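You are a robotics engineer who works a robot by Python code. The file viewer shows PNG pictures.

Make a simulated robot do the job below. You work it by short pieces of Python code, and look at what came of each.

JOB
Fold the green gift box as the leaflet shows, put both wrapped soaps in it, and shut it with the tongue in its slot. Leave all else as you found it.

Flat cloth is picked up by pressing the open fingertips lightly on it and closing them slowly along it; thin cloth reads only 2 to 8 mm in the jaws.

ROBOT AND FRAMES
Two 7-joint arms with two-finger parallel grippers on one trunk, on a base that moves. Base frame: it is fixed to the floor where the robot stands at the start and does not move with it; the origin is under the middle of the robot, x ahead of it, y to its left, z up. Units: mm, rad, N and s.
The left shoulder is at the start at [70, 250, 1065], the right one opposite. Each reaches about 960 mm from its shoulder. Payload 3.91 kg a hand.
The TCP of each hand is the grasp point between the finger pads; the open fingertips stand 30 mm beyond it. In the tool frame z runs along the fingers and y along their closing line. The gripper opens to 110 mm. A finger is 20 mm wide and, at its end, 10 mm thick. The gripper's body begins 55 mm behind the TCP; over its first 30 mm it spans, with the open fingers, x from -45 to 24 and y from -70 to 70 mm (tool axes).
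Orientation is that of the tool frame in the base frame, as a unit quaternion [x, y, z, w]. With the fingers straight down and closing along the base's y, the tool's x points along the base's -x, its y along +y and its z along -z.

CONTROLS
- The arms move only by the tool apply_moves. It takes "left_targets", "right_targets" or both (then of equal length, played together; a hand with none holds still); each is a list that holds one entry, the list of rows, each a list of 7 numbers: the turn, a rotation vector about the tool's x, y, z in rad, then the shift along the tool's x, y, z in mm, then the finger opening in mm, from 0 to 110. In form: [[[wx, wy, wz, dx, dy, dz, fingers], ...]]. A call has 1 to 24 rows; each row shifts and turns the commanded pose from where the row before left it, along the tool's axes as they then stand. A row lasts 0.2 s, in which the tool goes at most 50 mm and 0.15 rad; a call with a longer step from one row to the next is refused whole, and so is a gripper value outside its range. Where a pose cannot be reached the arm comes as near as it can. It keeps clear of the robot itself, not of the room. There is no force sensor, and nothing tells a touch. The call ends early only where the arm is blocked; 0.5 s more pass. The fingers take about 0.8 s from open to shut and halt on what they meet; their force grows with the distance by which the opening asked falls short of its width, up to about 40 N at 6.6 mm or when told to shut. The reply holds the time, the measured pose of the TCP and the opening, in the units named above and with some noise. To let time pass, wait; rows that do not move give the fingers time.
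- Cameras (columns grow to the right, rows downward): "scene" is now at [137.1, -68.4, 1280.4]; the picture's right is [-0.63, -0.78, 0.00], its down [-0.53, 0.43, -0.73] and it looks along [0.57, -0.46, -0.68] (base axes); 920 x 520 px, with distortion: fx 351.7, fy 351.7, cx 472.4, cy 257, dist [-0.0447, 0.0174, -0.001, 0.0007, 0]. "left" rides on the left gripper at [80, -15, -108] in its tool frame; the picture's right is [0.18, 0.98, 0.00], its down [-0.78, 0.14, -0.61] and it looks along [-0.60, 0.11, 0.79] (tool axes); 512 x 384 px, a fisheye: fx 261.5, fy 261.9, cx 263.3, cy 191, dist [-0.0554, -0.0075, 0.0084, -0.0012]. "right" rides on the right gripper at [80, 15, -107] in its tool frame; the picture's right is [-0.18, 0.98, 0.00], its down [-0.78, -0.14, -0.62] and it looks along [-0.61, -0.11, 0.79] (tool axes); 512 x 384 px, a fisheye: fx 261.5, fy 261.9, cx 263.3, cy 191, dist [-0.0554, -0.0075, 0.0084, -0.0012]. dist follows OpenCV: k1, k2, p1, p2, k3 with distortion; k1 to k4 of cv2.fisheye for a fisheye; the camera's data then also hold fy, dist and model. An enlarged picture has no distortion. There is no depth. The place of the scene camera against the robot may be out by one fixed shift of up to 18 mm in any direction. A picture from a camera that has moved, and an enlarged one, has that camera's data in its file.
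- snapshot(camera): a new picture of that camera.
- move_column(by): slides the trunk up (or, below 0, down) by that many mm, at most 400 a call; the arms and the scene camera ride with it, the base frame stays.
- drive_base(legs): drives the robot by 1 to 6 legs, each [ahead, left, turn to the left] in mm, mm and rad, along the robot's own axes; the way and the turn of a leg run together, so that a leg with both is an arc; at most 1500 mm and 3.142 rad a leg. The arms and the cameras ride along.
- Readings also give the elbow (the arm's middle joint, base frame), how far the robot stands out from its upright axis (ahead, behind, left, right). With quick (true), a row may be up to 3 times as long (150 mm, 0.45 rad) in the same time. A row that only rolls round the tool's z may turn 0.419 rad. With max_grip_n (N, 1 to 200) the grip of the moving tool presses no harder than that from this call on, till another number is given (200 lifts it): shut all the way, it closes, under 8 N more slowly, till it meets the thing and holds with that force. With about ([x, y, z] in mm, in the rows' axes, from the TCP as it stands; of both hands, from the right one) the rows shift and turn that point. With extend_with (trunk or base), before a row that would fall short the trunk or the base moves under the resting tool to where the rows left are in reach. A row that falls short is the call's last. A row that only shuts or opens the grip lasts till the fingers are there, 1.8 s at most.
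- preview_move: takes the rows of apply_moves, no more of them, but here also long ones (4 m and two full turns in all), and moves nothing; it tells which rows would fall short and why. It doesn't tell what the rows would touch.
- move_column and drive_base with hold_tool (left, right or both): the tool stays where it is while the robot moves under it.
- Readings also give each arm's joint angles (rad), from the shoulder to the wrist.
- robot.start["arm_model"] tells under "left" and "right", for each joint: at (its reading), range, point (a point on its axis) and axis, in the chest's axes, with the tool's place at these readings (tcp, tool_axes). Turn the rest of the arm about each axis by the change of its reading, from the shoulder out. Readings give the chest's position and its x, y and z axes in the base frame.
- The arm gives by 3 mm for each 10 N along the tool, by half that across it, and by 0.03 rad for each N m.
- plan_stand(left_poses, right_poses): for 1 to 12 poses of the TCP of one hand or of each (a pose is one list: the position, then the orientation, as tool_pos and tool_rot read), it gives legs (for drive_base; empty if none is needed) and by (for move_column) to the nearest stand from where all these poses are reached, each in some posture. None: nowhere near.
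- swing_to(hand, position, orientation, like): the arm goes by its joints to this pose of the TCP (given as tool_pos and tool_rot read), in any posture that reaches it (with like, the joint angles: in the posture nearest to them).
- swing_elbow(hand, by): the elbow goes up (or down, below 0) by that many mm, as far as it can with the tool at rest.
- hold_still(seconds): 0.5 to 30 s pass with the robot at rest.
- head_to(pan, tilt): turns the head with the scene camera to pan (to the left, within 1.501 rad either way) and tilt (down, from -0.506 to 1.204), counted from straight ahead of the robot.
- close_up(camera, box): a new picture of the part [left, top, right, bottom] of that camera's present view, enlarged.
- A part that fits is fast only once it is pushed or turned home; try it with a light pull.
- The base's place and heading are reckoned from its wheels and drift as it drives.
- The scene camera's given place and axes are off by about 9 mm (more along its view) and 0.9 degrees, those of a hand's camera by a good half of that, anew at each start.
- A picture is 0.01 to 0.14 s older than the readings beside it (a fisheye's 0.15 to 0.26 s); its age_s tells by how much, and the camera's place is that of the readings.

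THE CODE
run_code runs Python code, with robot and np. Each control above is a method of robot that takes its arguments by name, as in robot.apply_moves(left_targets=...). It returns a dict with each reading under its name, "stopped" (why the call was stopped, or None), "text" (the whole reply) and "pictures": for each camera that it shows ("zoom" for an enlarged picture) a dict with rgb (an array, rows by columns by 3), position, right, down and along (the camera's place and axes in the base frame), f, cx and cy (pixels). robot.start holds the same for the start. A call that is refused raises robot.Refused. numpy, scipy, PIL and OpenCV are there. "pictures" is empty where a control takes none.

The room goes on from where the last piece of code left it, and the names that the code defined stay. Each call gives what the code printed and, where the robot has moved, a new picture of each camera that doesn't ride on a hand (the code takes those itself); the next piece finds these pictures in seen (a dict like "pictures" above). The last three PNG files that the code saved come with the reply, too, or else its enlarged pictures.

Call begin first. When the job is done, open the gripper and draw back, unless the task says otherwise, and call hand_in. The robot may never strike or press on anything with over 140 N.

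Request:
begin()

```text
The code runs in /workdir/runs/start0.
time: 0.0
left_tool_pos: [493.1, -90.1, 1064.3]
left_tool_rot: [0.0, 1.0, 0.001, 0.0]
left_opening: 110.0
left_joint angles: [1.758, 0.082, -1.285, 1.578, -1.377, 1.866, -1.59]
left_elbow: [461.6, 265.4, 1145.8]
right_tool_pos: [208.2, -661.1, 980.1]
right_tool_rot: [0.0, 1.0, 0.002, -0.002]
right_opening: 110.0
right_joint angles: [1.707, 0.288, 1.323, 2.021, 1.363, 1.7, 0.803]
right_elbow: [443.8, -380.2, 1121.1]
trunk travel left (down, up): [-500.0, 440.0]
robot x, y, heading: [-0.0, -1.2, 0.003]
stands out: [546.0, 290.0, 329.0, 731.0]
chest position: [4.3, -2.9, 1063.9]
chest axes: [[1.0, 0.0, -0.0038], [0.0, 1.0, 0.0017], [0.0038, -0.0017, 1.0]]
head pan, tilt: [-0.677, 0.747]
at 0 s; pictures: scene
```

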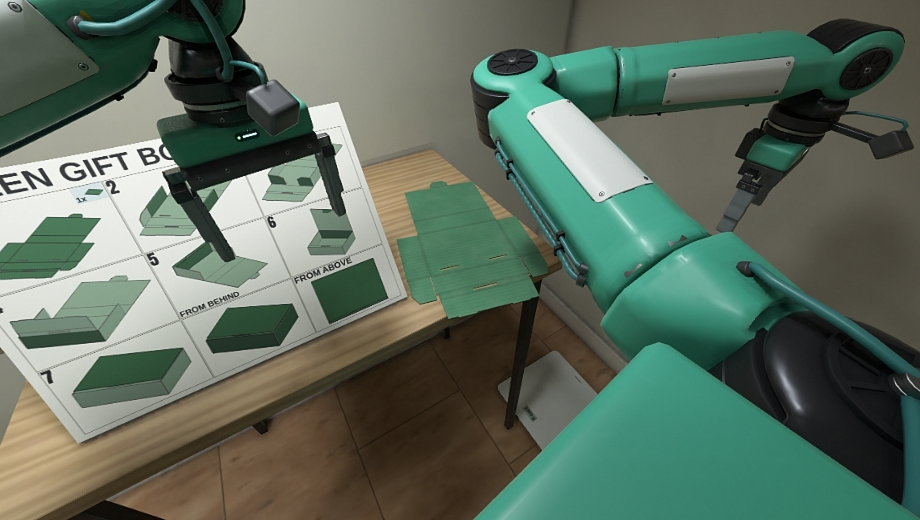

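```python
from PIL import Image
import json, cv2
print(robot.start.keys())
print(robot.start['arm_model'])
def save(p,name):
    Image.fromarray(p['rgb']).save(name)
r=robot.close_up(camera='scene',box=[0,90,420,450]); save(r['pictures']['zoom'],'a.png'); print(r['pictures']['zoom']['rgb'].shape)
print({k:v for k,v in r['pictures']['zoom'].items() if k!='rgb'})
r=robot.snapshot(camera='left'); save(r['pictures']['left'],'b.png')
print({k:v for k,v in r['pictures']['left'].items() if k!='rgb'})
r=robot.snapshot(camera='right'); save(r['pictures']['right'],'c.png')
print(r['text'])
```

```text
dict_keys(['stopped', 'text', 'time', 'left_tool_pos', 'left_tool_rot', 'left_opening', 'left_joint angles', 'left_elbow', 'right_tool_pos', 'right_tool_rot', 'right_opening', 'right_joint angles', 'right_elbow', 'trunk travel left (down, up)', 'robot x, y, heading', 'stands out', 'chest position', 'chest axes', 'head pan, tilt', 'pictures', 'arm_model'])
{'left': {'at': [1.7579, 0.08238, -1.28439, 1.57848, -1.37672, 1.86523, -1.58982], 'range': [[-1.15192, 2.96706], [-0.40143, 2.56563], [-2.56563, 2.56563], [0.03491, 2.51327], [-2.86234, 2.86234], [-2.00713, 2.00713], [-3.00197, 3.00197]], 'point': [[66.0, 176.2, 0.3], [66.0, 251.8, 0.2], [183.4, 261.7, 22.8], [457.9, 265.7, 81.6], [479.4, 154.0, 120.0], [483.5, -86.5, 193.6], [483.9, -86.7, 138.6]], 'axis': [[0.0, -1.0, 0.0017], [-0.1897, 0.0017, 0.9818], [-0.9785, -0.0825, -0.1889], [0.2048, -0.2831, -0.937], [-0.0163, 0.9561, -0.2925], [0.9998, 0.0192, 0.0068], [-0.0069, 0.0022, 1.0]], 'slides': [False, False, False, False, False, False, False], 'tcp': [484.8, -87.0, 3.6], 'tool_axes': [[-1.0, -0.0001, -0.0069], [-0.0001, 1.0, -0.0022], [0.0069, -0.0022, -1.0]]}, 'right': {'at': [1.70728, 0.2885, 1.32366, 2.02057, 1.36363, 1.70013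, 0.80285], 'range': [[-1.15192, 2.96706], [-0.40143, 2.56563], [-2.56563, 2.56563], [0.03491, 2.51327], [-2.86234, 2.86234], [-2.00713, 2.00713], [-3.00197, 3.00197]], 'point': [[66.0, -172.6, 0.9], [66.0, -248.2, 1.0], [179.9, -282.3, 17.1], [439.6, -380.5, 58.9], [372.3, -478.1, 78.1], [198.8, -657.6, 109.8], [199.2, -657.7, 54.8]], 'axis': [[0.0, -1.0, 0.0017], [0.1398, -0.0017, -0.9902], [0.9493, -0.2843, 0.1345], [0.0666, -0.2361, -0.9694], [-0.6896, -0.7131, 0.1263], [0.7194, -0.6945, 0.0064], [0.0065, -0.0025, -1.0]], 'slides': [False, False, False, False, False, False, False], 'tcp': [200.1, -658.0, -80.2], 'tool_axes': [[-1.0, -0.0002, -0.0065], [-0.0002, 1.0, -0.0025], [0.0065, -0.0025, -1.0]]}}
(518, 920, 3)
{'position': array([ 137.1,  -68.4, 1280.4]), 'right': array([-0.6266, -0.7793,  0.001 ]), 'down': array([-0.5318,  0.4266, -0.7316]), 'along': array([ 0.5697, -0.459 , -0.6818]), 'f': 491.9, 'cx': 683.9, 'cy': 239.1, 'age_s': 0.025}
{'position': array([ 412.5, -103.8, 1172.9]), 'right': array([-1.778e-01,  9.841e-01,  7.000e-04]), 'down': array([0.7759, 0.1398, 0.6152]), 'along': array([ 0.6052,  0.1098, -0.7884]), 'f': 261.5, 'cx': 263.3, 'cy': 191.0, 'fy': 261.9, 'dist': array([-0.0554, -0.0075,  0.0084, -0.0012]), 'model': 'fisheye', 'age_s': 0.199}
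taken
at 0 s; pictures: a.png, b.png, c.png
```

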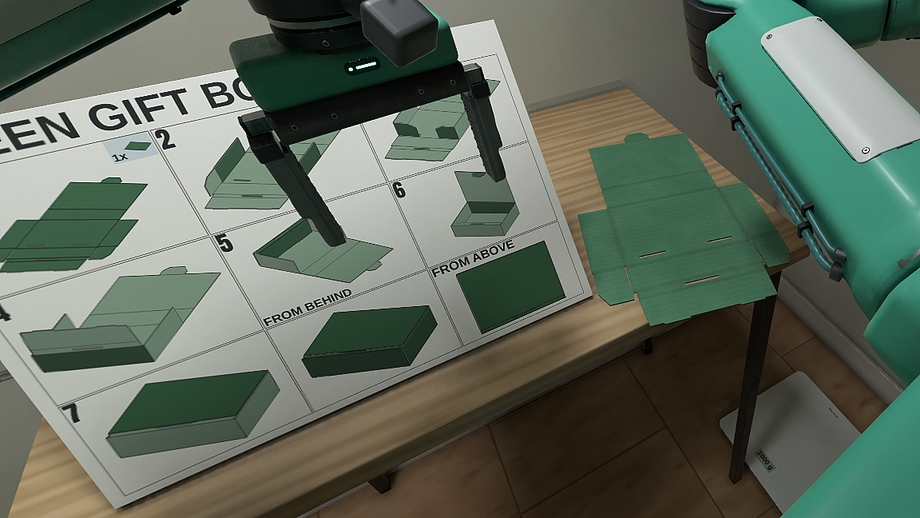

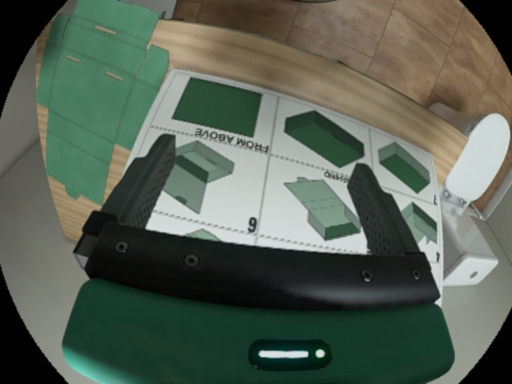

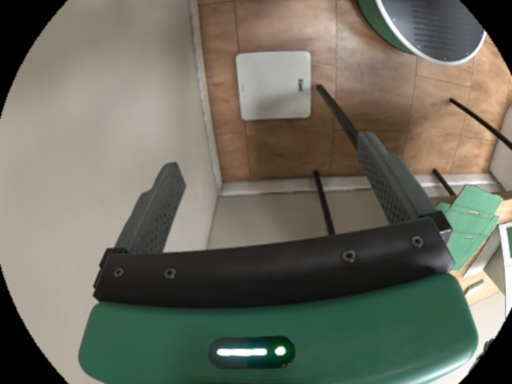

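```python
from scipy.spatial.transform import Rotation as Rot, Slerp
import time
S={}
def upd(r):
    for k,v in r.items():
        if k not in('pictures','text'): S[k]=v
    return r
upd(robot.start)
def pose(h): return np.array(S[h+'_tool_pos'],float), Rot.from_quat(S[h+'_tool_rot'])
PICS={}
def snap(cam,name=None):
    r=robot.snapshot(camera=cam); p=r['pictures'][cam]
    if name: save(p,name+'.png'); PICS[name]=p
    return p
def zoom(cam,box,name=None):
    r=robot.close_up(camera=cam,box=[int(b) for b in box]); p=r['pictures']['zoom']
    if name: save(p,name+'.png'); PICS[name]=p
    return p
r=upd(robot.head_to(pan=0.0,tilt=0.6)); print(r['text'], r['pictures'].keys()); snap('scene','a')
r=upd(robot.head_to(pan=0.9,tilt=0.6)); snap('scene','b')
r=upd(robot.head_to(pan=-1.3,tilt=0.7)); snap('scene','c')
```

```text
time: 1.4
left_tool_pos: [492.7, -90.0, 1064.4]
left_tool_rot: [0.0, 1.0, 0.001, -0.001]
left_opening: 110.0
left_joint angles: [1.758, 0.082, -1.285, 1.58, -1.375, 1.866, -1.588]
left_elbow: [461.6, 265.4, 1145.8]
right_tool_pos: [208.4, -661.5, 979.9]
right_tool_rot: [0.0, 1.0, 0.002, -0.002]
right_opening: 110.0
right_joint angles: [1.707, 0.29, 1.325, 2.019, 1.363, 1.7, 0.805]
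right_elbow: [445.7, -382.4, 1120.3]
trunk travel left (down, up): [-500.0, 440.0]
robot x, y, heading: [-0.0, -1.2, 0.003]
stands out: [546.0, 290.0, 329.0, 732.0]
chest position: [4.3, -2.9, 1063.9]
chest axes: [[1.0, 0.0, -0.0038], [0.0, 1.0, 0.0017], [0.0038, -0.0017, 1.0]]
head pan, tilt: [0.0, 0.599] dict_keys([])
at 6 s; pictures: scene, a.png, b.png, c.png
```

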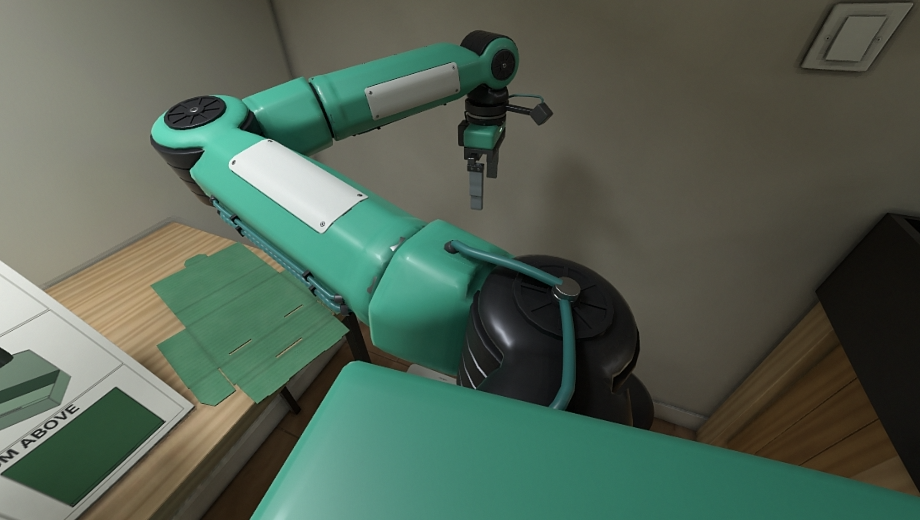

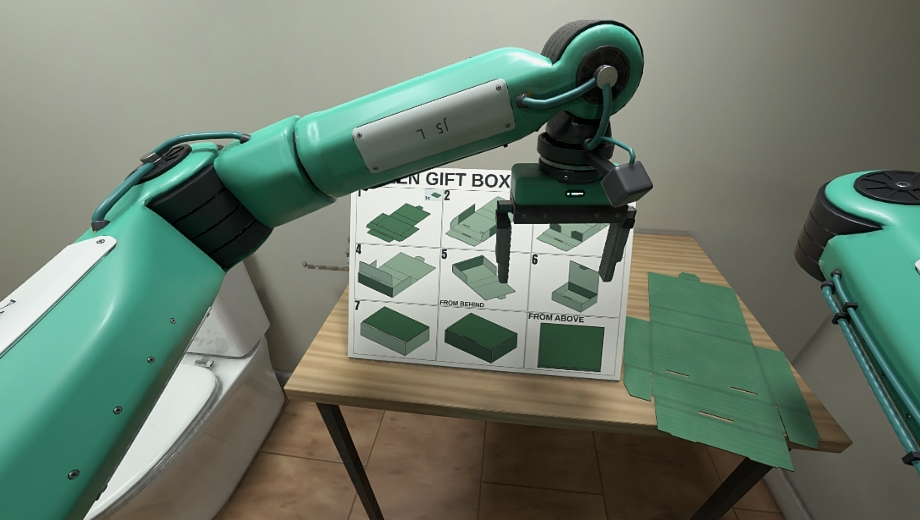

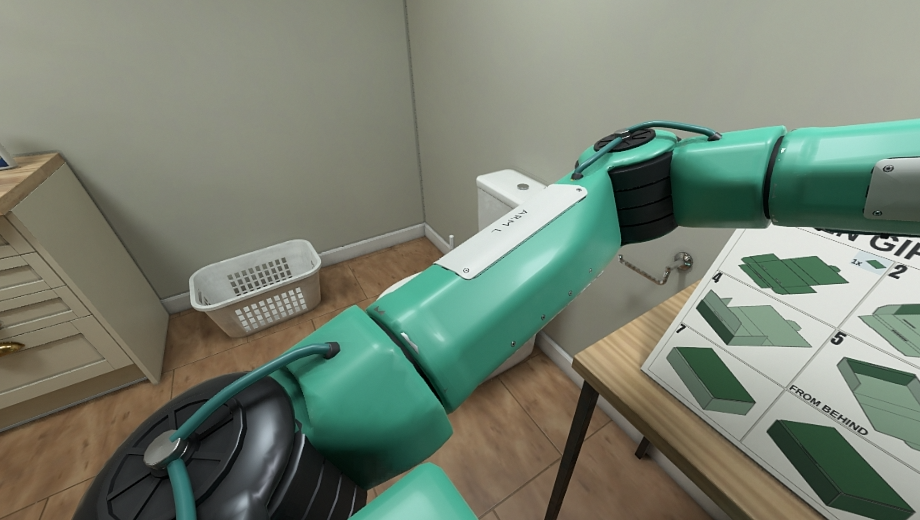

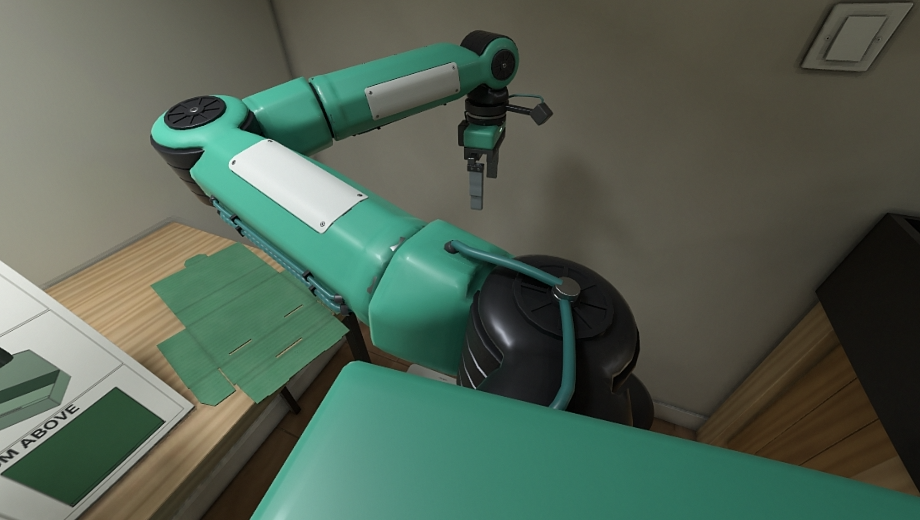

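```python
def rows_between(p0,R0,p1,R1,g,step=40.,astep=0.12,n=None):
    d=np.linalg.norm(p1-p0); a=(R0.inv()*R1).magnitude()
    if n is None: n=max(1,int(np.ceil(max(d/step,a/astep))))
    sl=Slerp([0,1],Rot.concatenate([R0,R1]))
    return [(p0+(p1-p0)*(i+1)/n, sl([(i+1)/n])[0], g) for i in range(n)]
def to_rows(p,R,wps):
    rows=[]
    for (q,Q,g) in wps:
        w=(R.inv()*Q).as_rotvec(); d=R.inv().apply(q-p)
        rows.append([*map(float,w),*map(float,d),float(g)]); p,R=q,Q
    return rows
GR={'left':110.,'right':110.}
def brief(r):
    s=f"t={r.get('time')} stopped={r.get('stopped')}"
    for h in('left','right'):
        s+=f"\n {h}: {np.round(r[h+'_tool_pos'],1).tolist()} q={np.round(r[h+'_tool_rot'],3).tolist()} open={r[h+'_opening']} elbow={r[h+'_elbow']}"
    print(s)
DOWN=Rot.from_quat([0,1,0,0])
p,R=pose('left')
w=rows_between(p,R,np.array([430,260,1150.]),DOWN,110)
rows=to_rows(p,R,w)
print(robot.preview_move(left_targets=[rows])['text'])
r=upd(robot.apply_moves(left_targets=[rows])); brief(r); print(r['pictures'].keys())
upd(robot.head_to(pan=0.0,tilt=0.6)); snap('scene','a')
zoom('scene',[330,150,650,400],'b')
```

```text
every row is in reach
t=8.6 stopped=None
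 left: [426.7, 261.8, 1150.2] q=[0.0, 1.0, -0.002, 0.0] open=110.0 elbow=[264.8, 570.1, 1204.3]
 right: [207.8, -660.3, 980.9] q=[0.0, 1.0, 0.002, -0.002] open=110.0 elbow=[441.8, -382.2, 1121.0]
dict_keys([])
at 10 s; pictures: scene, a.png, b.png
```

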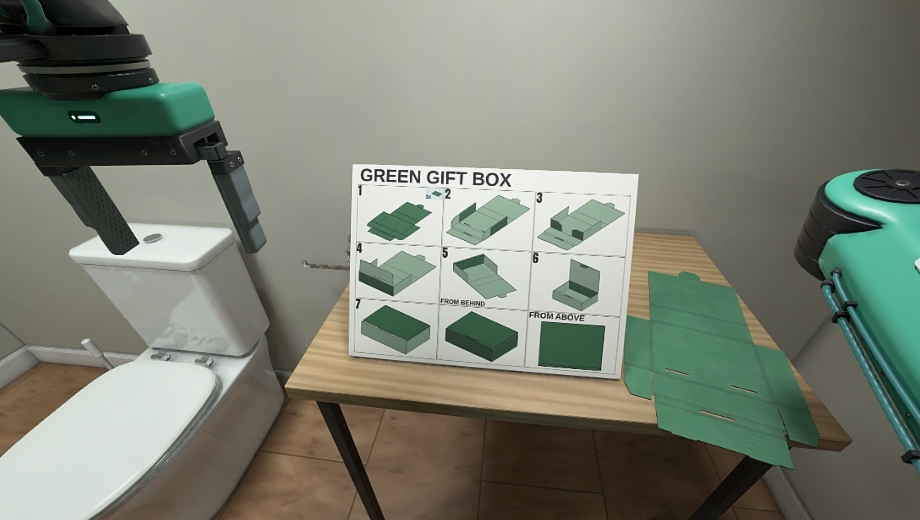

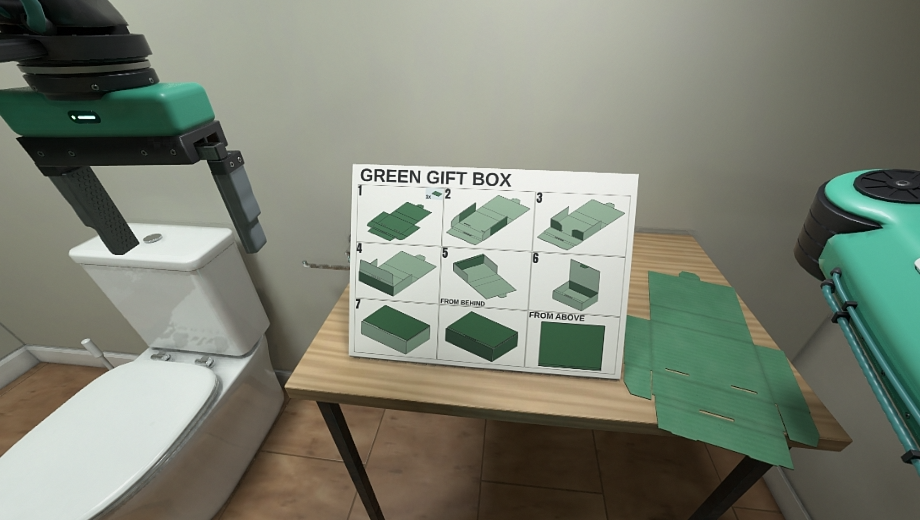

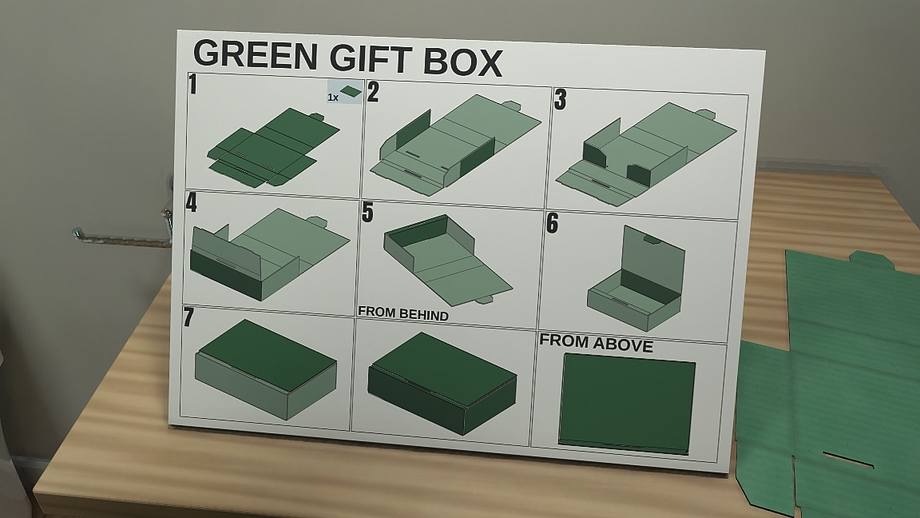

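```python
def tile(ims,name,cols=2):
    h=max(i.shape[0] for i in ims); w=max(i.shape[1] for i in ims)
    rows=(len(ims)+cols-1)//cols
    T=np.zeros((h*rows,w*cols,3),np.uint8)
    for k,i in enumerate(ims):
        T[(k//cols)*h:(k//cols)*h+i.shape[0],(k%cols)*w:(k%cols)*w+i.shape[1]]=i
    Image.fromarray(T).save(name+'.png')
z=[zoom('scene',b)['rgb'] for b in ([352,185,448,246],[440,187,536,248],[534,190,632,252],[350,243,446,302])]
tile(z,'a')
z=[zoom('scene',b)['rgb'] for b in ([438,245,534,310],[530,252,630,317],[348,298,444,360],[436,305,532,367])]
tile(z,'b')
zoom('scene',[600,255,860,480],'c')
```

```text
at 10 s; pictures: a.png, b.png, c.png
```

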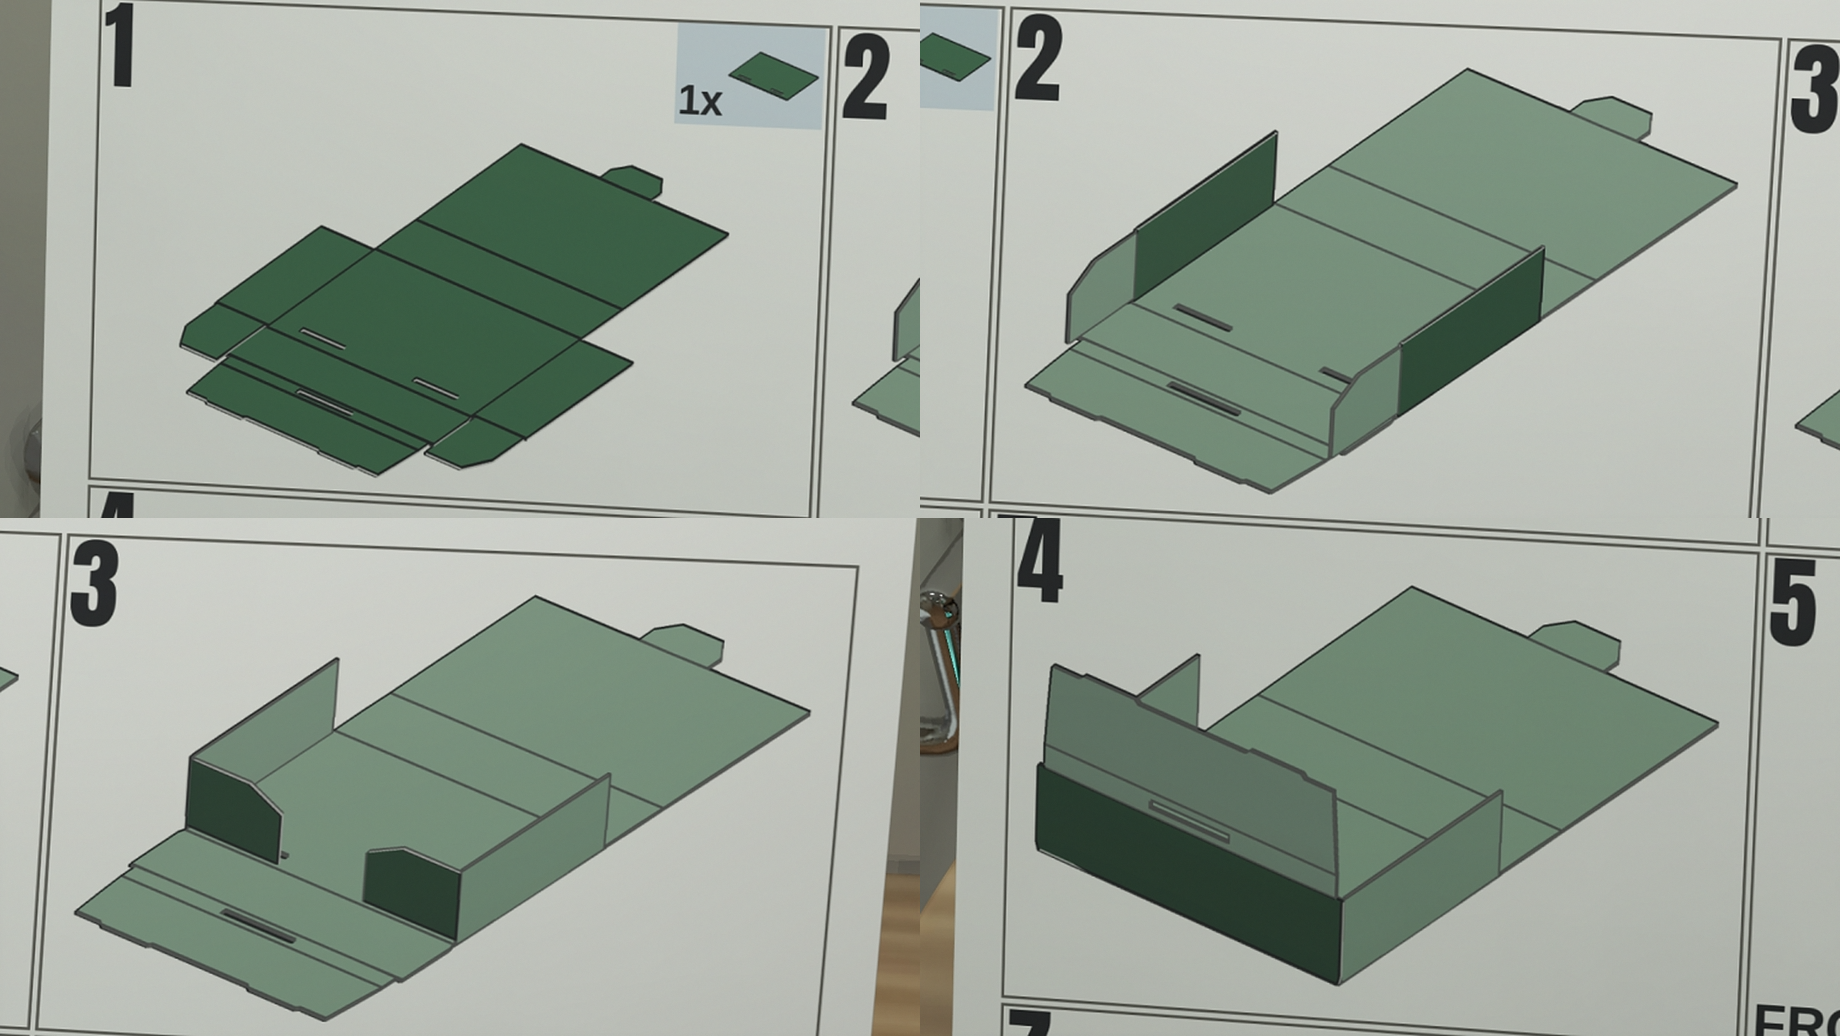

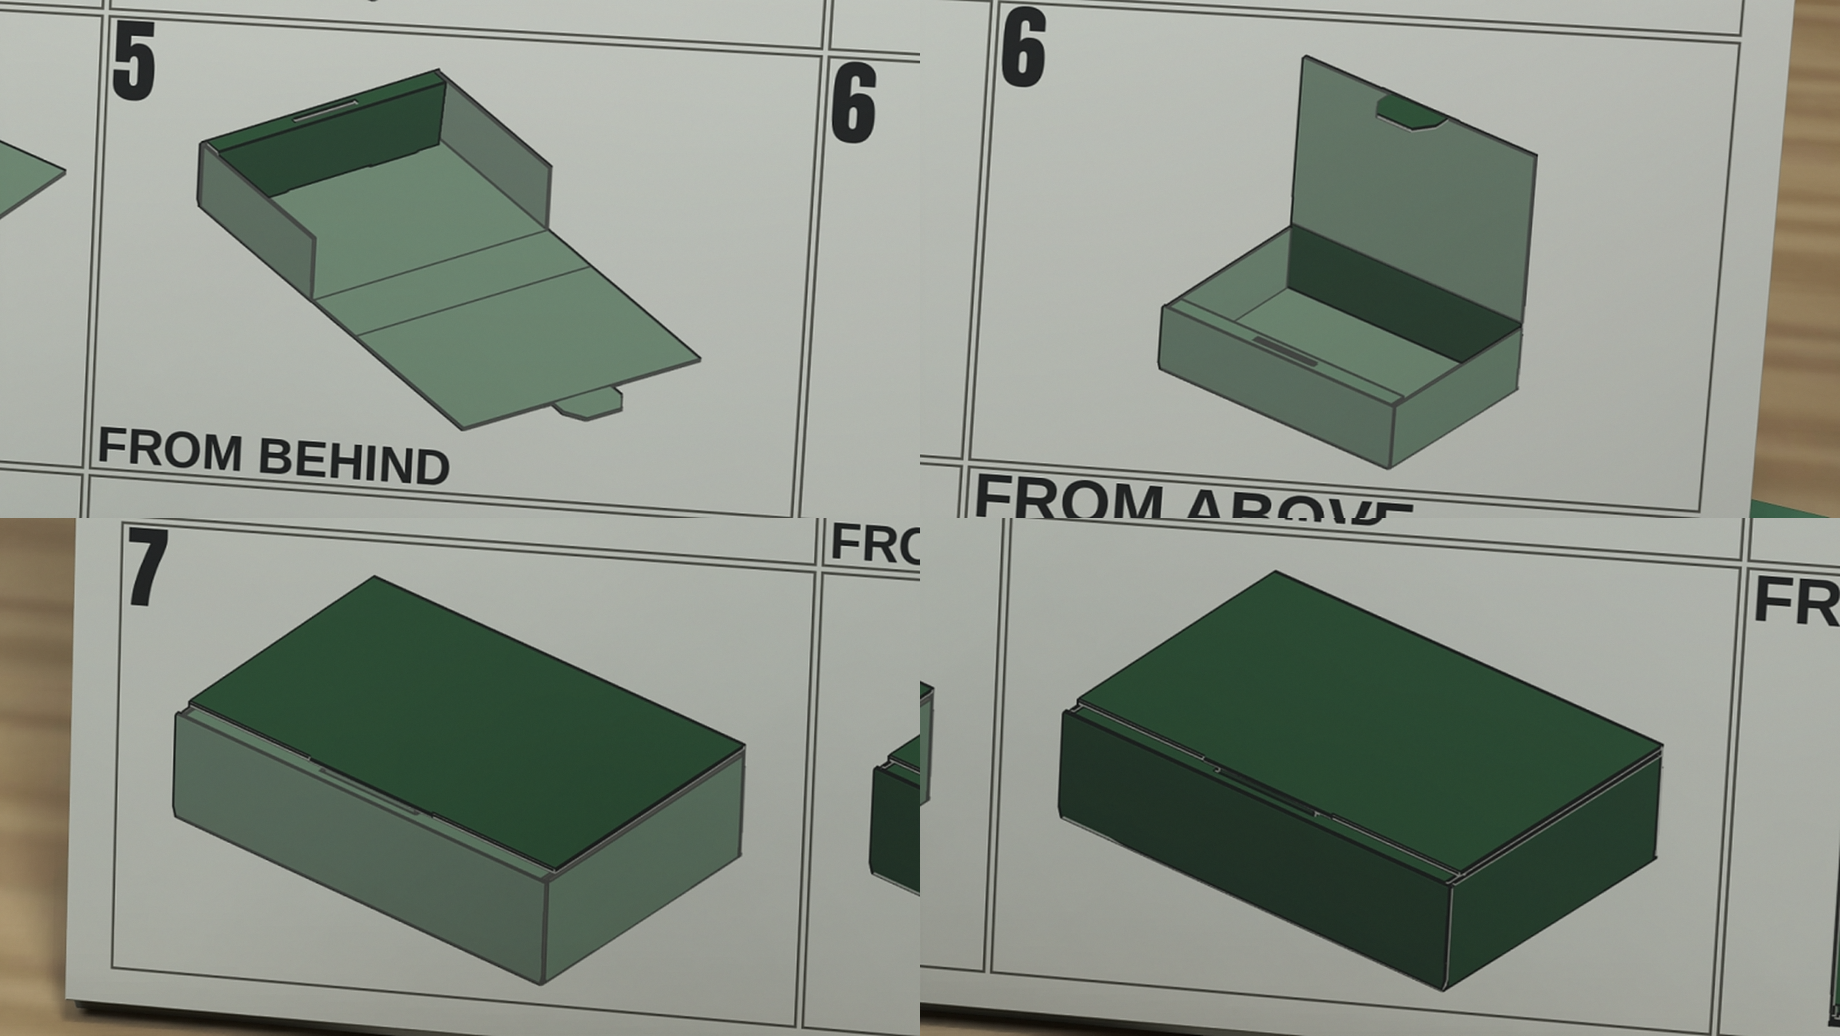

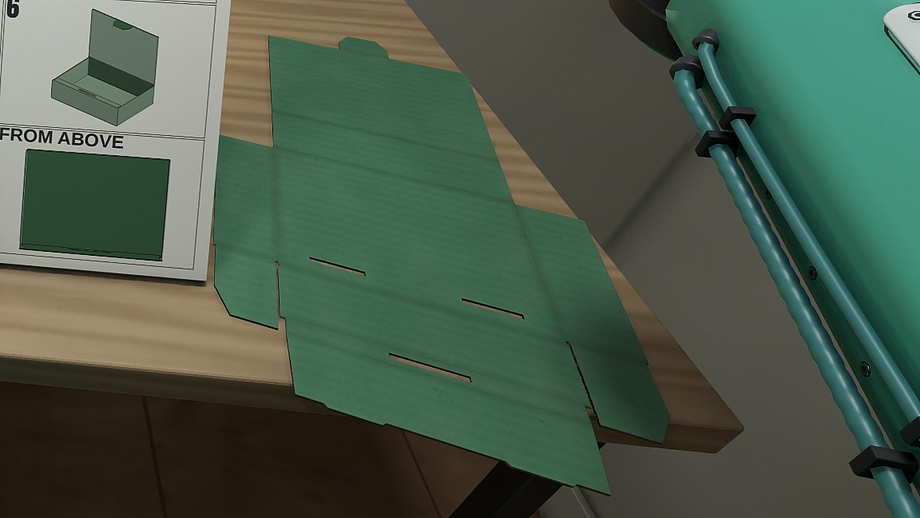

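```python
r=upd(robot.move_column(by=300)); brief(r)
upd(robot.head_to(pan=-0.1,tilt=0.8)); snap('scene','a')
upd(robot.head_to(pan=1.5,tilt=0.5)); snap('scene','b')
snap('left','c')
```

```text
t=14.7 stopped=None
 left: [428.1, 261.3, 1449.0] q=[0.0, 1.0, -0.001, 0.0] open=110.0 elbow=[264.5, 570.9, 1508.0]
 right: [206.7, -661.0, 1280.1] q=[0.0, 1.0, 0.002, -0.002] open=110.0 elbow=[442.9, -383.0, 1421.7]
at 18 s; pictures: scene, a.png, b.png, c.png
```

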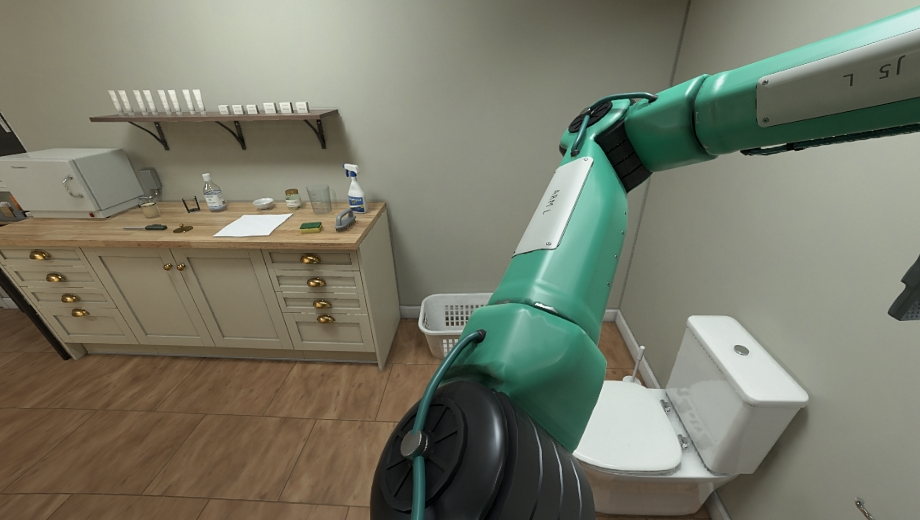

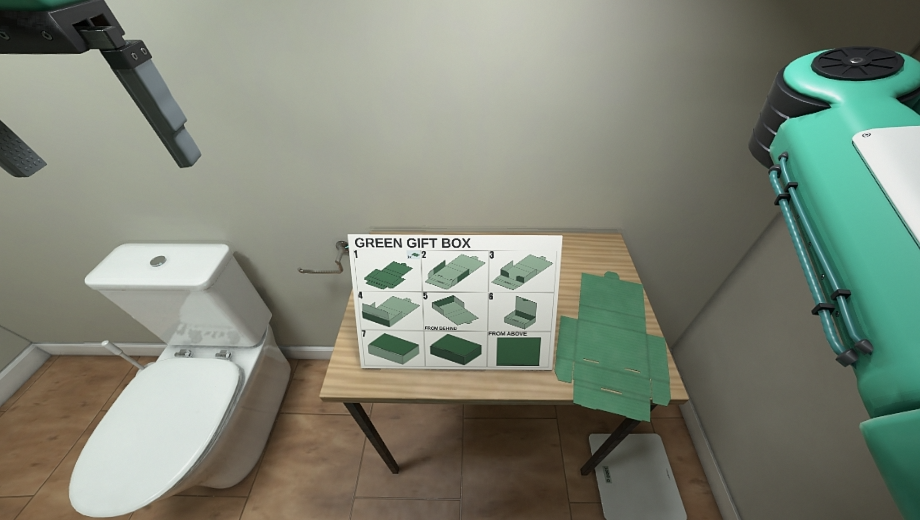

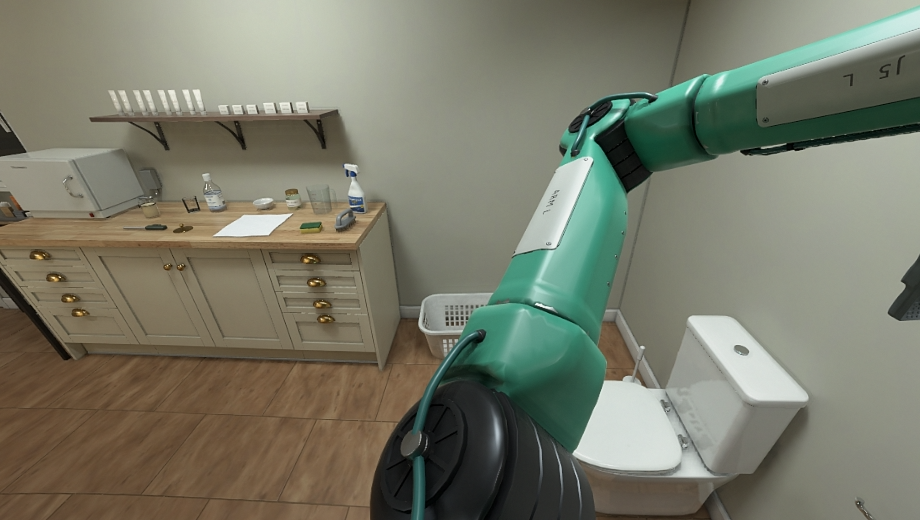

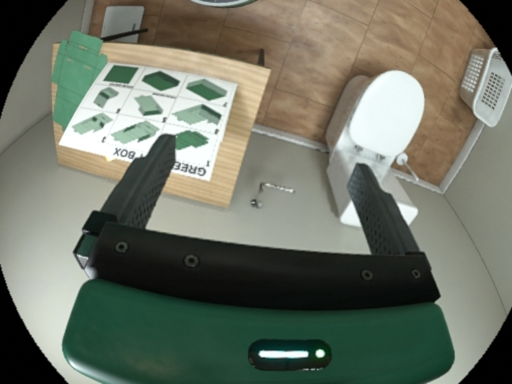

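```python
def ray(p,uv):
    uv=np.array(uv,float).reshape(-1,1,2)
    K=np.array([[p['f'],0,p['cx']],[0,p.get('fy',p['f']),p['cy']],[0,0,1.]])
    if 'dist' in p and p['dist'] is not None and len(p['dist']):
        if p.get('model')=='fisheye':
            n=cv2.fisheye.undistortPoints(uv,K,np.array(p['dist'],float).reshape(4,1))
        else:
            n=cv2.undistortPointsIter(uv,K,np.array(p['dist'],float),None,None,(3,100,1e-9))
        n=n.reshape(-1,2)
    else:
        n=(uv.reshape(-1,2)-[p['cx'],p['cy']])/[K[0,0],K[1,1]]
    d=n[:,:1]*p['right']+n[:,1:]*p['down']+p['along']
    return d/np.linalg.norm(d,axis=1,keepdims=True)
def proj(p,X):
    X=np.array(X,float).reshape(-1,3)-p['position']
    c=np.stack([X@p['right'],X@p['down'],X@p['along']],1)
    K=np.array([[p['f'],0,p['cx']],[0,p.get('fy',p['f']),p['cy']],[0,0,1.]])
    if 'dist' in p and p['dist'] is not None and len(p['dist']):
        if p.get('model')=='fisheye':
            r=np.hypot(c[:,0],c[:,1]); th=np.arctan2(r,c[:,2]); k=p['dist']
            td=th*(1+k[0]*th**2+k[1]*th**4+k[2]*th**6+k[3]*th**8)
            s=td/np.maximum(r,1e-9)
            return np.stack([K[0,0]*s*c[:,0]+K[0,2],K[1,1]*s*c[:,1]+K[1,2]],1)
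        return cv2.projectPoints(c,np.zeros(3),np.zeros(3),K,np.array(p['dist'],float))[0].reshape(-1,2)
    return c[:,:2]/c[:,2:]*[K[0,0],K[1,1]]+[p['cx'],p['cy']]
def onz(p,uv,z):
    d=ray(p,uv); return p['position']+d*((z-p['position'][2])/d[:,2:])
def tri(obs):
    A=np.zeros((3,3));b=np.zeros(3);L=[]
    for p,uv in obs:
        d=ray(p,uv)[0];M=np.eye(3)-np.outer(d,d);A+=M;b+=M@p['position'];L.append((M,p['position']))
    X=np.linalg.solve(A,b)
    return X,[round(float(np.linalg.norm(M@(X-o))),1) for M,o in L]
np.set_printoptions(precision=1,suppress=True,linewidth=150)
pH=PICS['a']; p0=robot.start['pictures']['scene']
print({k:v for k,v in pH.items() if k!='rgb'})
for n,a,b in [('leaf TR',(562,236),(339,102)),('leaf BR',(554,371),(407,297)),('leaf BL',(362,368),(80,442)),('lid TL',(581,273),(404,193)),('lid TR',(642,283),(472,182)),('inner L',(573,403),(449,319)),('table BR',(622,234),(432,150))]:
    print(n,*tri([(pH,a),(p0,b)]))
```

```text
{'position': array([ 156.4,  -10.6, 1574. ]), 'right': array([-0.1, -1. ,  0. ]), 'down': array([-0.7,  0.1, -0.7]), 'along': array([ 0.7, -0.1, -0.7]), 'f': 351.7, 'cx': 472.4, 'cy': 257.0, 'fy': 351.7, 'dist': array([-0.,  0., -0.,  0.,  0.]), 'model': 'radial', 'age_s': 0.026}
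leaf TR [ 640.6 -235.9 1109.4] [0.5, 0.5]
leaf BR [ 485.1 -219.   854.9] [3.1, 3.1]
leaf BL [533.7 195.7 853.2] [0.9, 0.9]
lid TL [ 763.8 -374.1  844.7] [0.1, 0.1]
lid TR [ 722.  -538.3  830.9] [0.2, 0.2]
inner L [ 417.2 -247.7  841.4] [0.2, 0.2]
table BR [ 915.9 -555.1  836.5] [2.8, 2.8]
at 18 s; pictures: none, as the robot has not moved
```

```python
np.set_printoptions(precision=2,suppress=True,linewidth=150)
def run(hw,**kw):
    """hw: dict hand-> list of waypoints (pos,R,g); splits into calls of 24 rows"""
    n=max(len(v) for v in hw.values())
    rows={}
    for h,w in hw.items():
        w=list(w)+[w[-1]]*(n-len(w))
        p,R=CMD[h] if CMD.get(h) is not None else pose(h)
        rows[h]=to_rows(p,R,w); GR[h]=w[-1][2]
    for i in range(0,n,24):
        r=upd(robot.apply_moves(**{h+'_targets':[rows[h][i:i+24]] for h in rows},**kw))
        if r['stopped']: print('STOPPED',r['stopped']); break
    return r
CMD={}
def go(h,p1,R1=None,g=None,step=40.,astep=0.12,show=True,**kw):
    p,R=CMD[h] if CMD.get(h) is not None else pose(h)
    if R1 is None: R1=R
    if g is None: g=GR[h]
    r=run({h:rows_between(p,R,np.array(p1,float),R1,g,step,astep)},**kw)
    q,Q=pose(h)
    if show: print(h,'at',q,'err',q-np.array(p1),'aerr',np.round((Q*R1.inv()).as_rotvec(),3),'open',S[h+'_opening'],'t',S['time'])
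    return r
def prev(h,p1,R1):
    p,R=pose(h)
    print(robot.preview_move(**{h+'_targets':[to_rows(p,R,[(np.array(p1,float),R1,GR[h])])]})['text'])
Rx=lambda a:Rot.from_rotvec([a,0,0]); Ry=lambda a:Rot.from_rotvec([0,a,0]); Rz=lambda a:Rot.from_rotvec([0,0,a])
upd(robot.head_to(pan=-0.3,tilt=0.8))
R1=Ry(0.35)*DOWN; print(R1.apply([0,0,1]))
prev('left',[740,-20,1300],R1)
go('left',[740,-20,1300],R1)
snap('left','a')
```

```text
[-0.34  0.   -0.94]
left hand would fall short: row 1 (row 1: joint 6 at its end (1 is at the shoulder); short by 19.0 mm and 0.017 rad; no clear posture reaches the last pose from here; it does with the base 100.0 mm ahead and 0.0 to the left; it does with the tool turned by [0.0, -0.524, 0.0] rad about the base axes; with extend_with the robot looks for a place from which the rows are in reach)
left at [ 729.3  -10.  1306.3] err [-10.7  10.    6.3] aerr [-0.   -0.01  0.  ] open 110.0 t 23.2
at 23 s; pictures: scene, a.png
```

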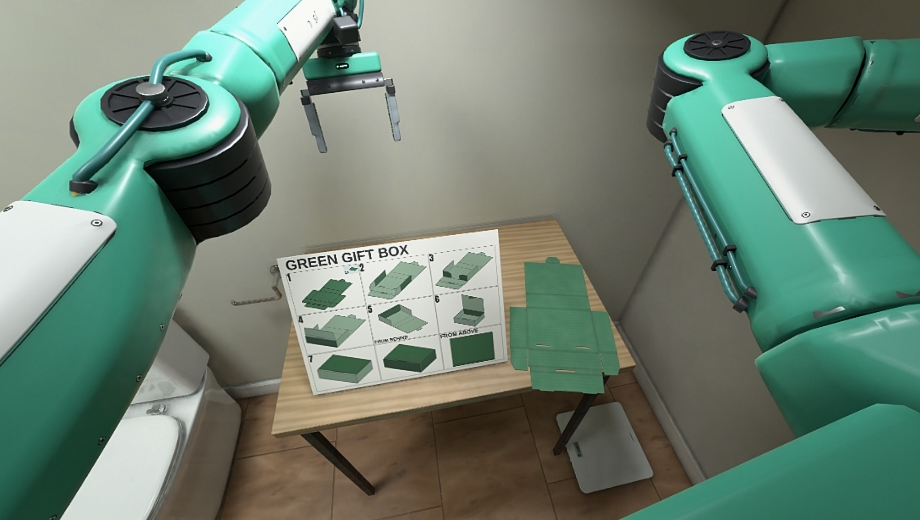

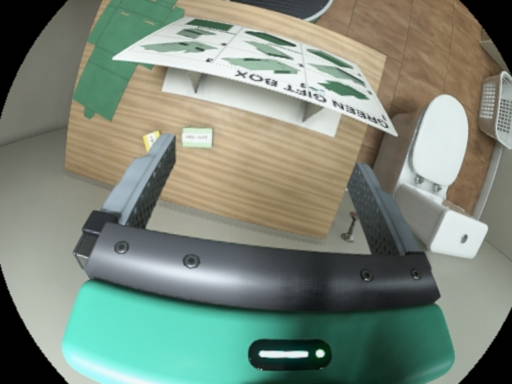

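```python
p=PICS['a']; PICS['L1']=p
print(onz(p,[(197,137),(151,141)],860))
print('table',onz(p,[(65,168),(328,238),(387,57)],840))
print('stand',onz(p,[(163,90),(334,135)],845))
print('leaf top',onz(p,[(112,58),(397,134)],1105))
go('left',[700,-70,1290],Ry(0.25)*DOWN)
snap('left','a'); PICS['L2']=PICS['a']
zoom('left',[120,60,300,200],'b')
```

```text
[[ 774.58 -125.4   860.  ]
 [ 796.2  -236.65  860.  ]]
table [[ 901.82 -537.96  840.  ]
 [ 991.46  243.43  840.  ]
 [ 480.03  297.43  840.  ]]
stand [[ 674.77 -226.76  845.  ]
 [ 719.3   187.28  845.  ]]
leaf top [[ 635.18 -228.53 1105.  ]
 [ 680.71  193.58 1105.  ]]
left at [ 695.6  -73.  1290.1] err [-4.4 -3.   0.1] aerr [ 0. -0. -0.] open 110.0 t 24.2
at 24 s; pictures: scene, a.png, b.png
```

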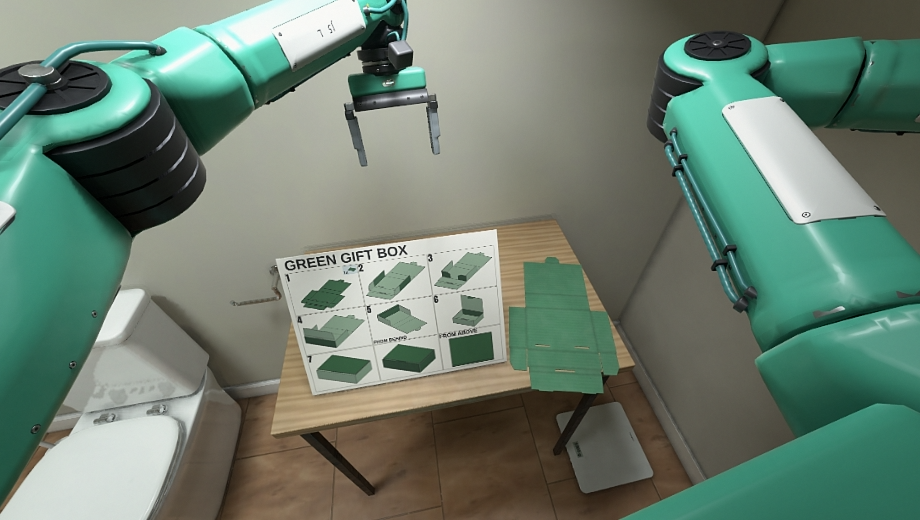

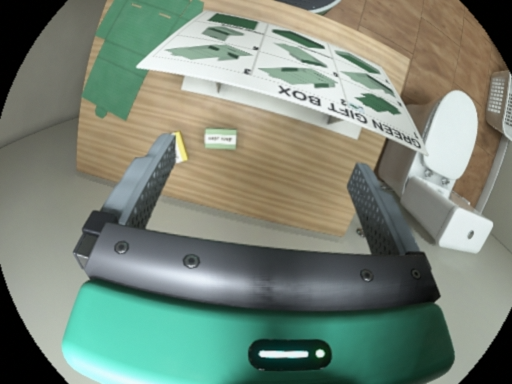

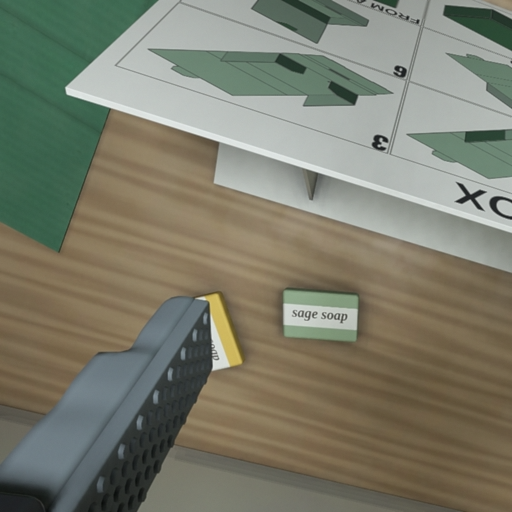

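```python
print('right wall/floor',onz(pH,[(690,420),(740,515)],0))
print('front wall/floor',onz(pH,[(300,359),(100,354)],0))
print('table',onz(pH,[(320,396),(688,401),(622,234),(372,232)],840))
print('scale',onz(pH,[(589,434),(661,433)],25))
upd(robot.head_to(pan=-0.6,tilt=1.0))
p=snap('scene','a')
uv=proj(p,[[590,-390,840]])[0]; print(uv)
z=zoom('scene',[uv[0]-150,uv[1]-85,uv[0]+150,uv[1]+95],'b'); PICS['Z1']=z
```

```text
right wall/floor [[  586.87 -1006.88     0.  ]
 [  243.92 -1014.19     0.  ]]
front wall/floor [[1057.25  749.38    0.  ]
 [1176.45 1769.06    0.  ]]
table [[ 484.63  281.24  840.  ]
 [ 394.43 -491.1   840.  ]
 [ 911.7  -555.41  840.  ]
 [ 999.11  219.37  840.  ]]
scale [[ 574.37 -540.14   25.  ]
 [ 544.01 -841.97   25.  ]]
[479.33 218.96]
at 25 s; pictures: scene, a.png, b.png
```

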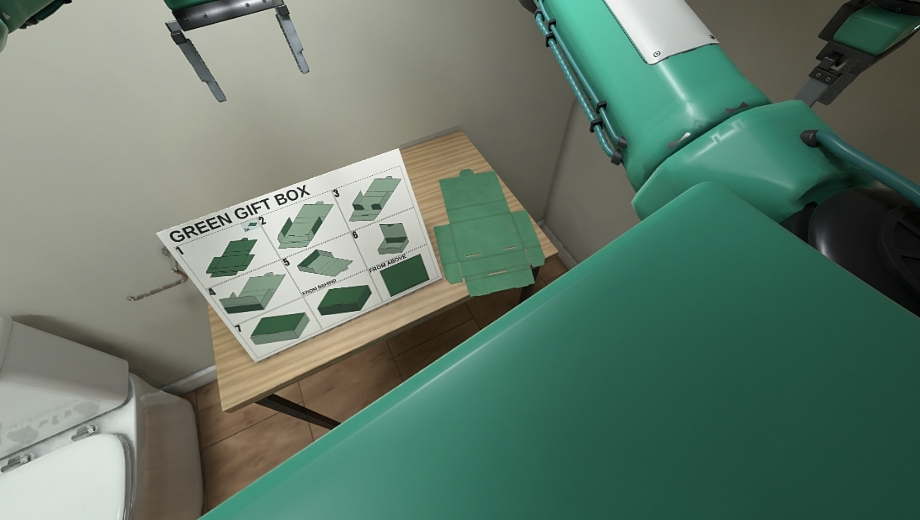

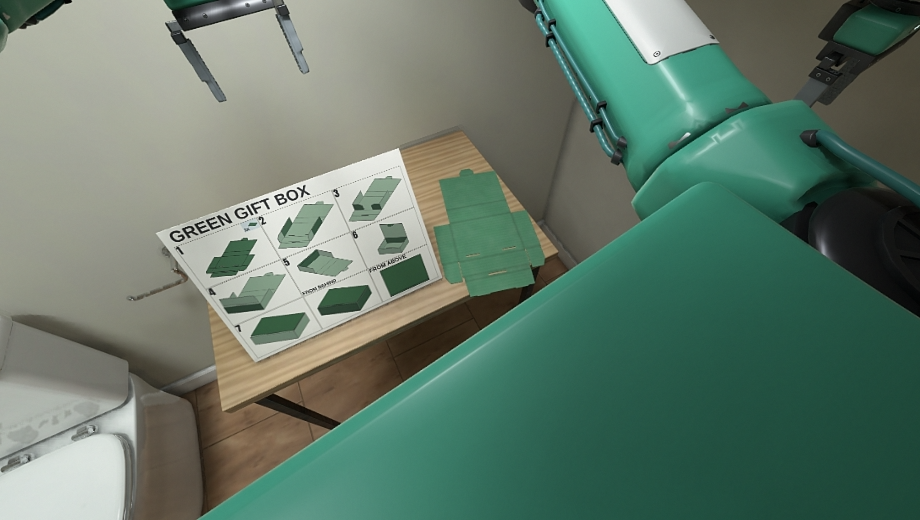

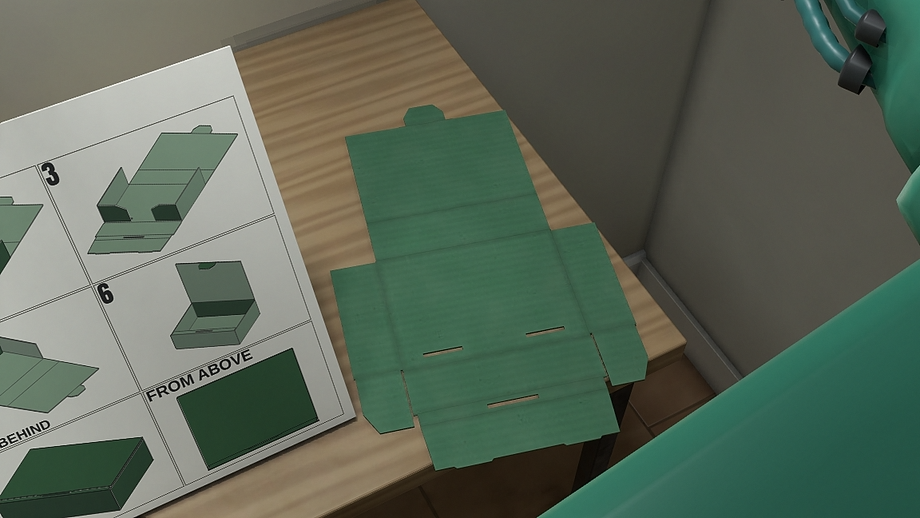

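```python
def ortho(p,o,ex,ey,xr,yr,s=2.,grid=20,name=None,enh=1.0):
    """image of plane: columns along ex (xr), rows: up = ey (yr)"""
    o=np.array(o,float);ex=np.array(ex,float);ey=np.array(ey,float)
    xs=np.arange(xr[0],xr[1],1/s); ys=np.arange(yr[1],yr[0],-1/s)
    X,Y=np.meshgrid(xs,ys)
    P=o+X[...,None]*ex+Y[...,None]*ey
    uv=proj(p,P.reshape(-1,3)).reshape(len(ys),len(xs),2).astype(np.float32)
    im=cv2.remap(p['rgb'],uv[...,0],uv[...,1],cv2.INTER_CUBIC)
    im=np.clip(im.astype(float)*enh,0,255).astype(np.uint8)
    if grid:
        ov=im.copy()
        for x in np.arange(np.ceil(xr[0]/grid)*grid,xr[1],grid):
            c=int(round((x-xr[0])*s)); cv2.line(ov,(c,0),(c,im.shape[0]),(255,255,255),1)
        for y in np.arange(np.ceil(yr[0]/grid)*grid,yr[1],grid):
            c=int(round((yr[1]-y)*s)); cv2.line(ov,(0,c),(im.shape[1],c),(255,255,255),1)
        im=cv2.addWeighted(ov,0.22,im,0.78,0)
        for x in np.arange(np.ceil(xr[0]/grid)*grid,xr[1],grid):
            cv2.putText(im,str(int(x)),(int((x-xr[0])*s)-10,12),0,0.35,(255,255,0),1)
        for y in np.arange(np.ceil(yr[0]/grid)*grid,yr[1],grid):
            cv2.putText(im,str(int(y)),(0,int((yr[1]-y)*s)+4),0,0.35,(255,255,0),1)
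    if name: Image.fromarray(im).save(name+'.png')
    return im
z=PICS['Z1']
c=onz(z,[(345,137),(505,111),(436,471),(620,432),(331,271),(595,223)],841); print(c)
ax=(c[0]+c[1])/2-(c[2]+c[3])/2; print(np.arctan2(ax[1],ax[0]))
a=np.arctan2(ax[1],ax[0]); ey=np.array([np.cos(a),np.sin(a),0]); ex=np.array([np.sin(a),-np.cos(a),0])
o=(c[4]+c[5])/2; print(o)
ortho(z,o,ex,ey,(-180,180),(-260,220),s=2.5,name='a',enh=1.6);
```

```text
[[ 767.82 -375.21  841.  ]
 [ 708.07 -526.53  841.  ]
 [ 417.   -245.1   841.  ]
 [ 361.98 -387.42  841.  ]
 [ 633.63 -278.65  841.  ]
 [ 543.76 -509.06  841.  ]]
-0.36864459634003366
[ 588.7  -393.86  841.  ]
at 25 s; pictures: a.png
```

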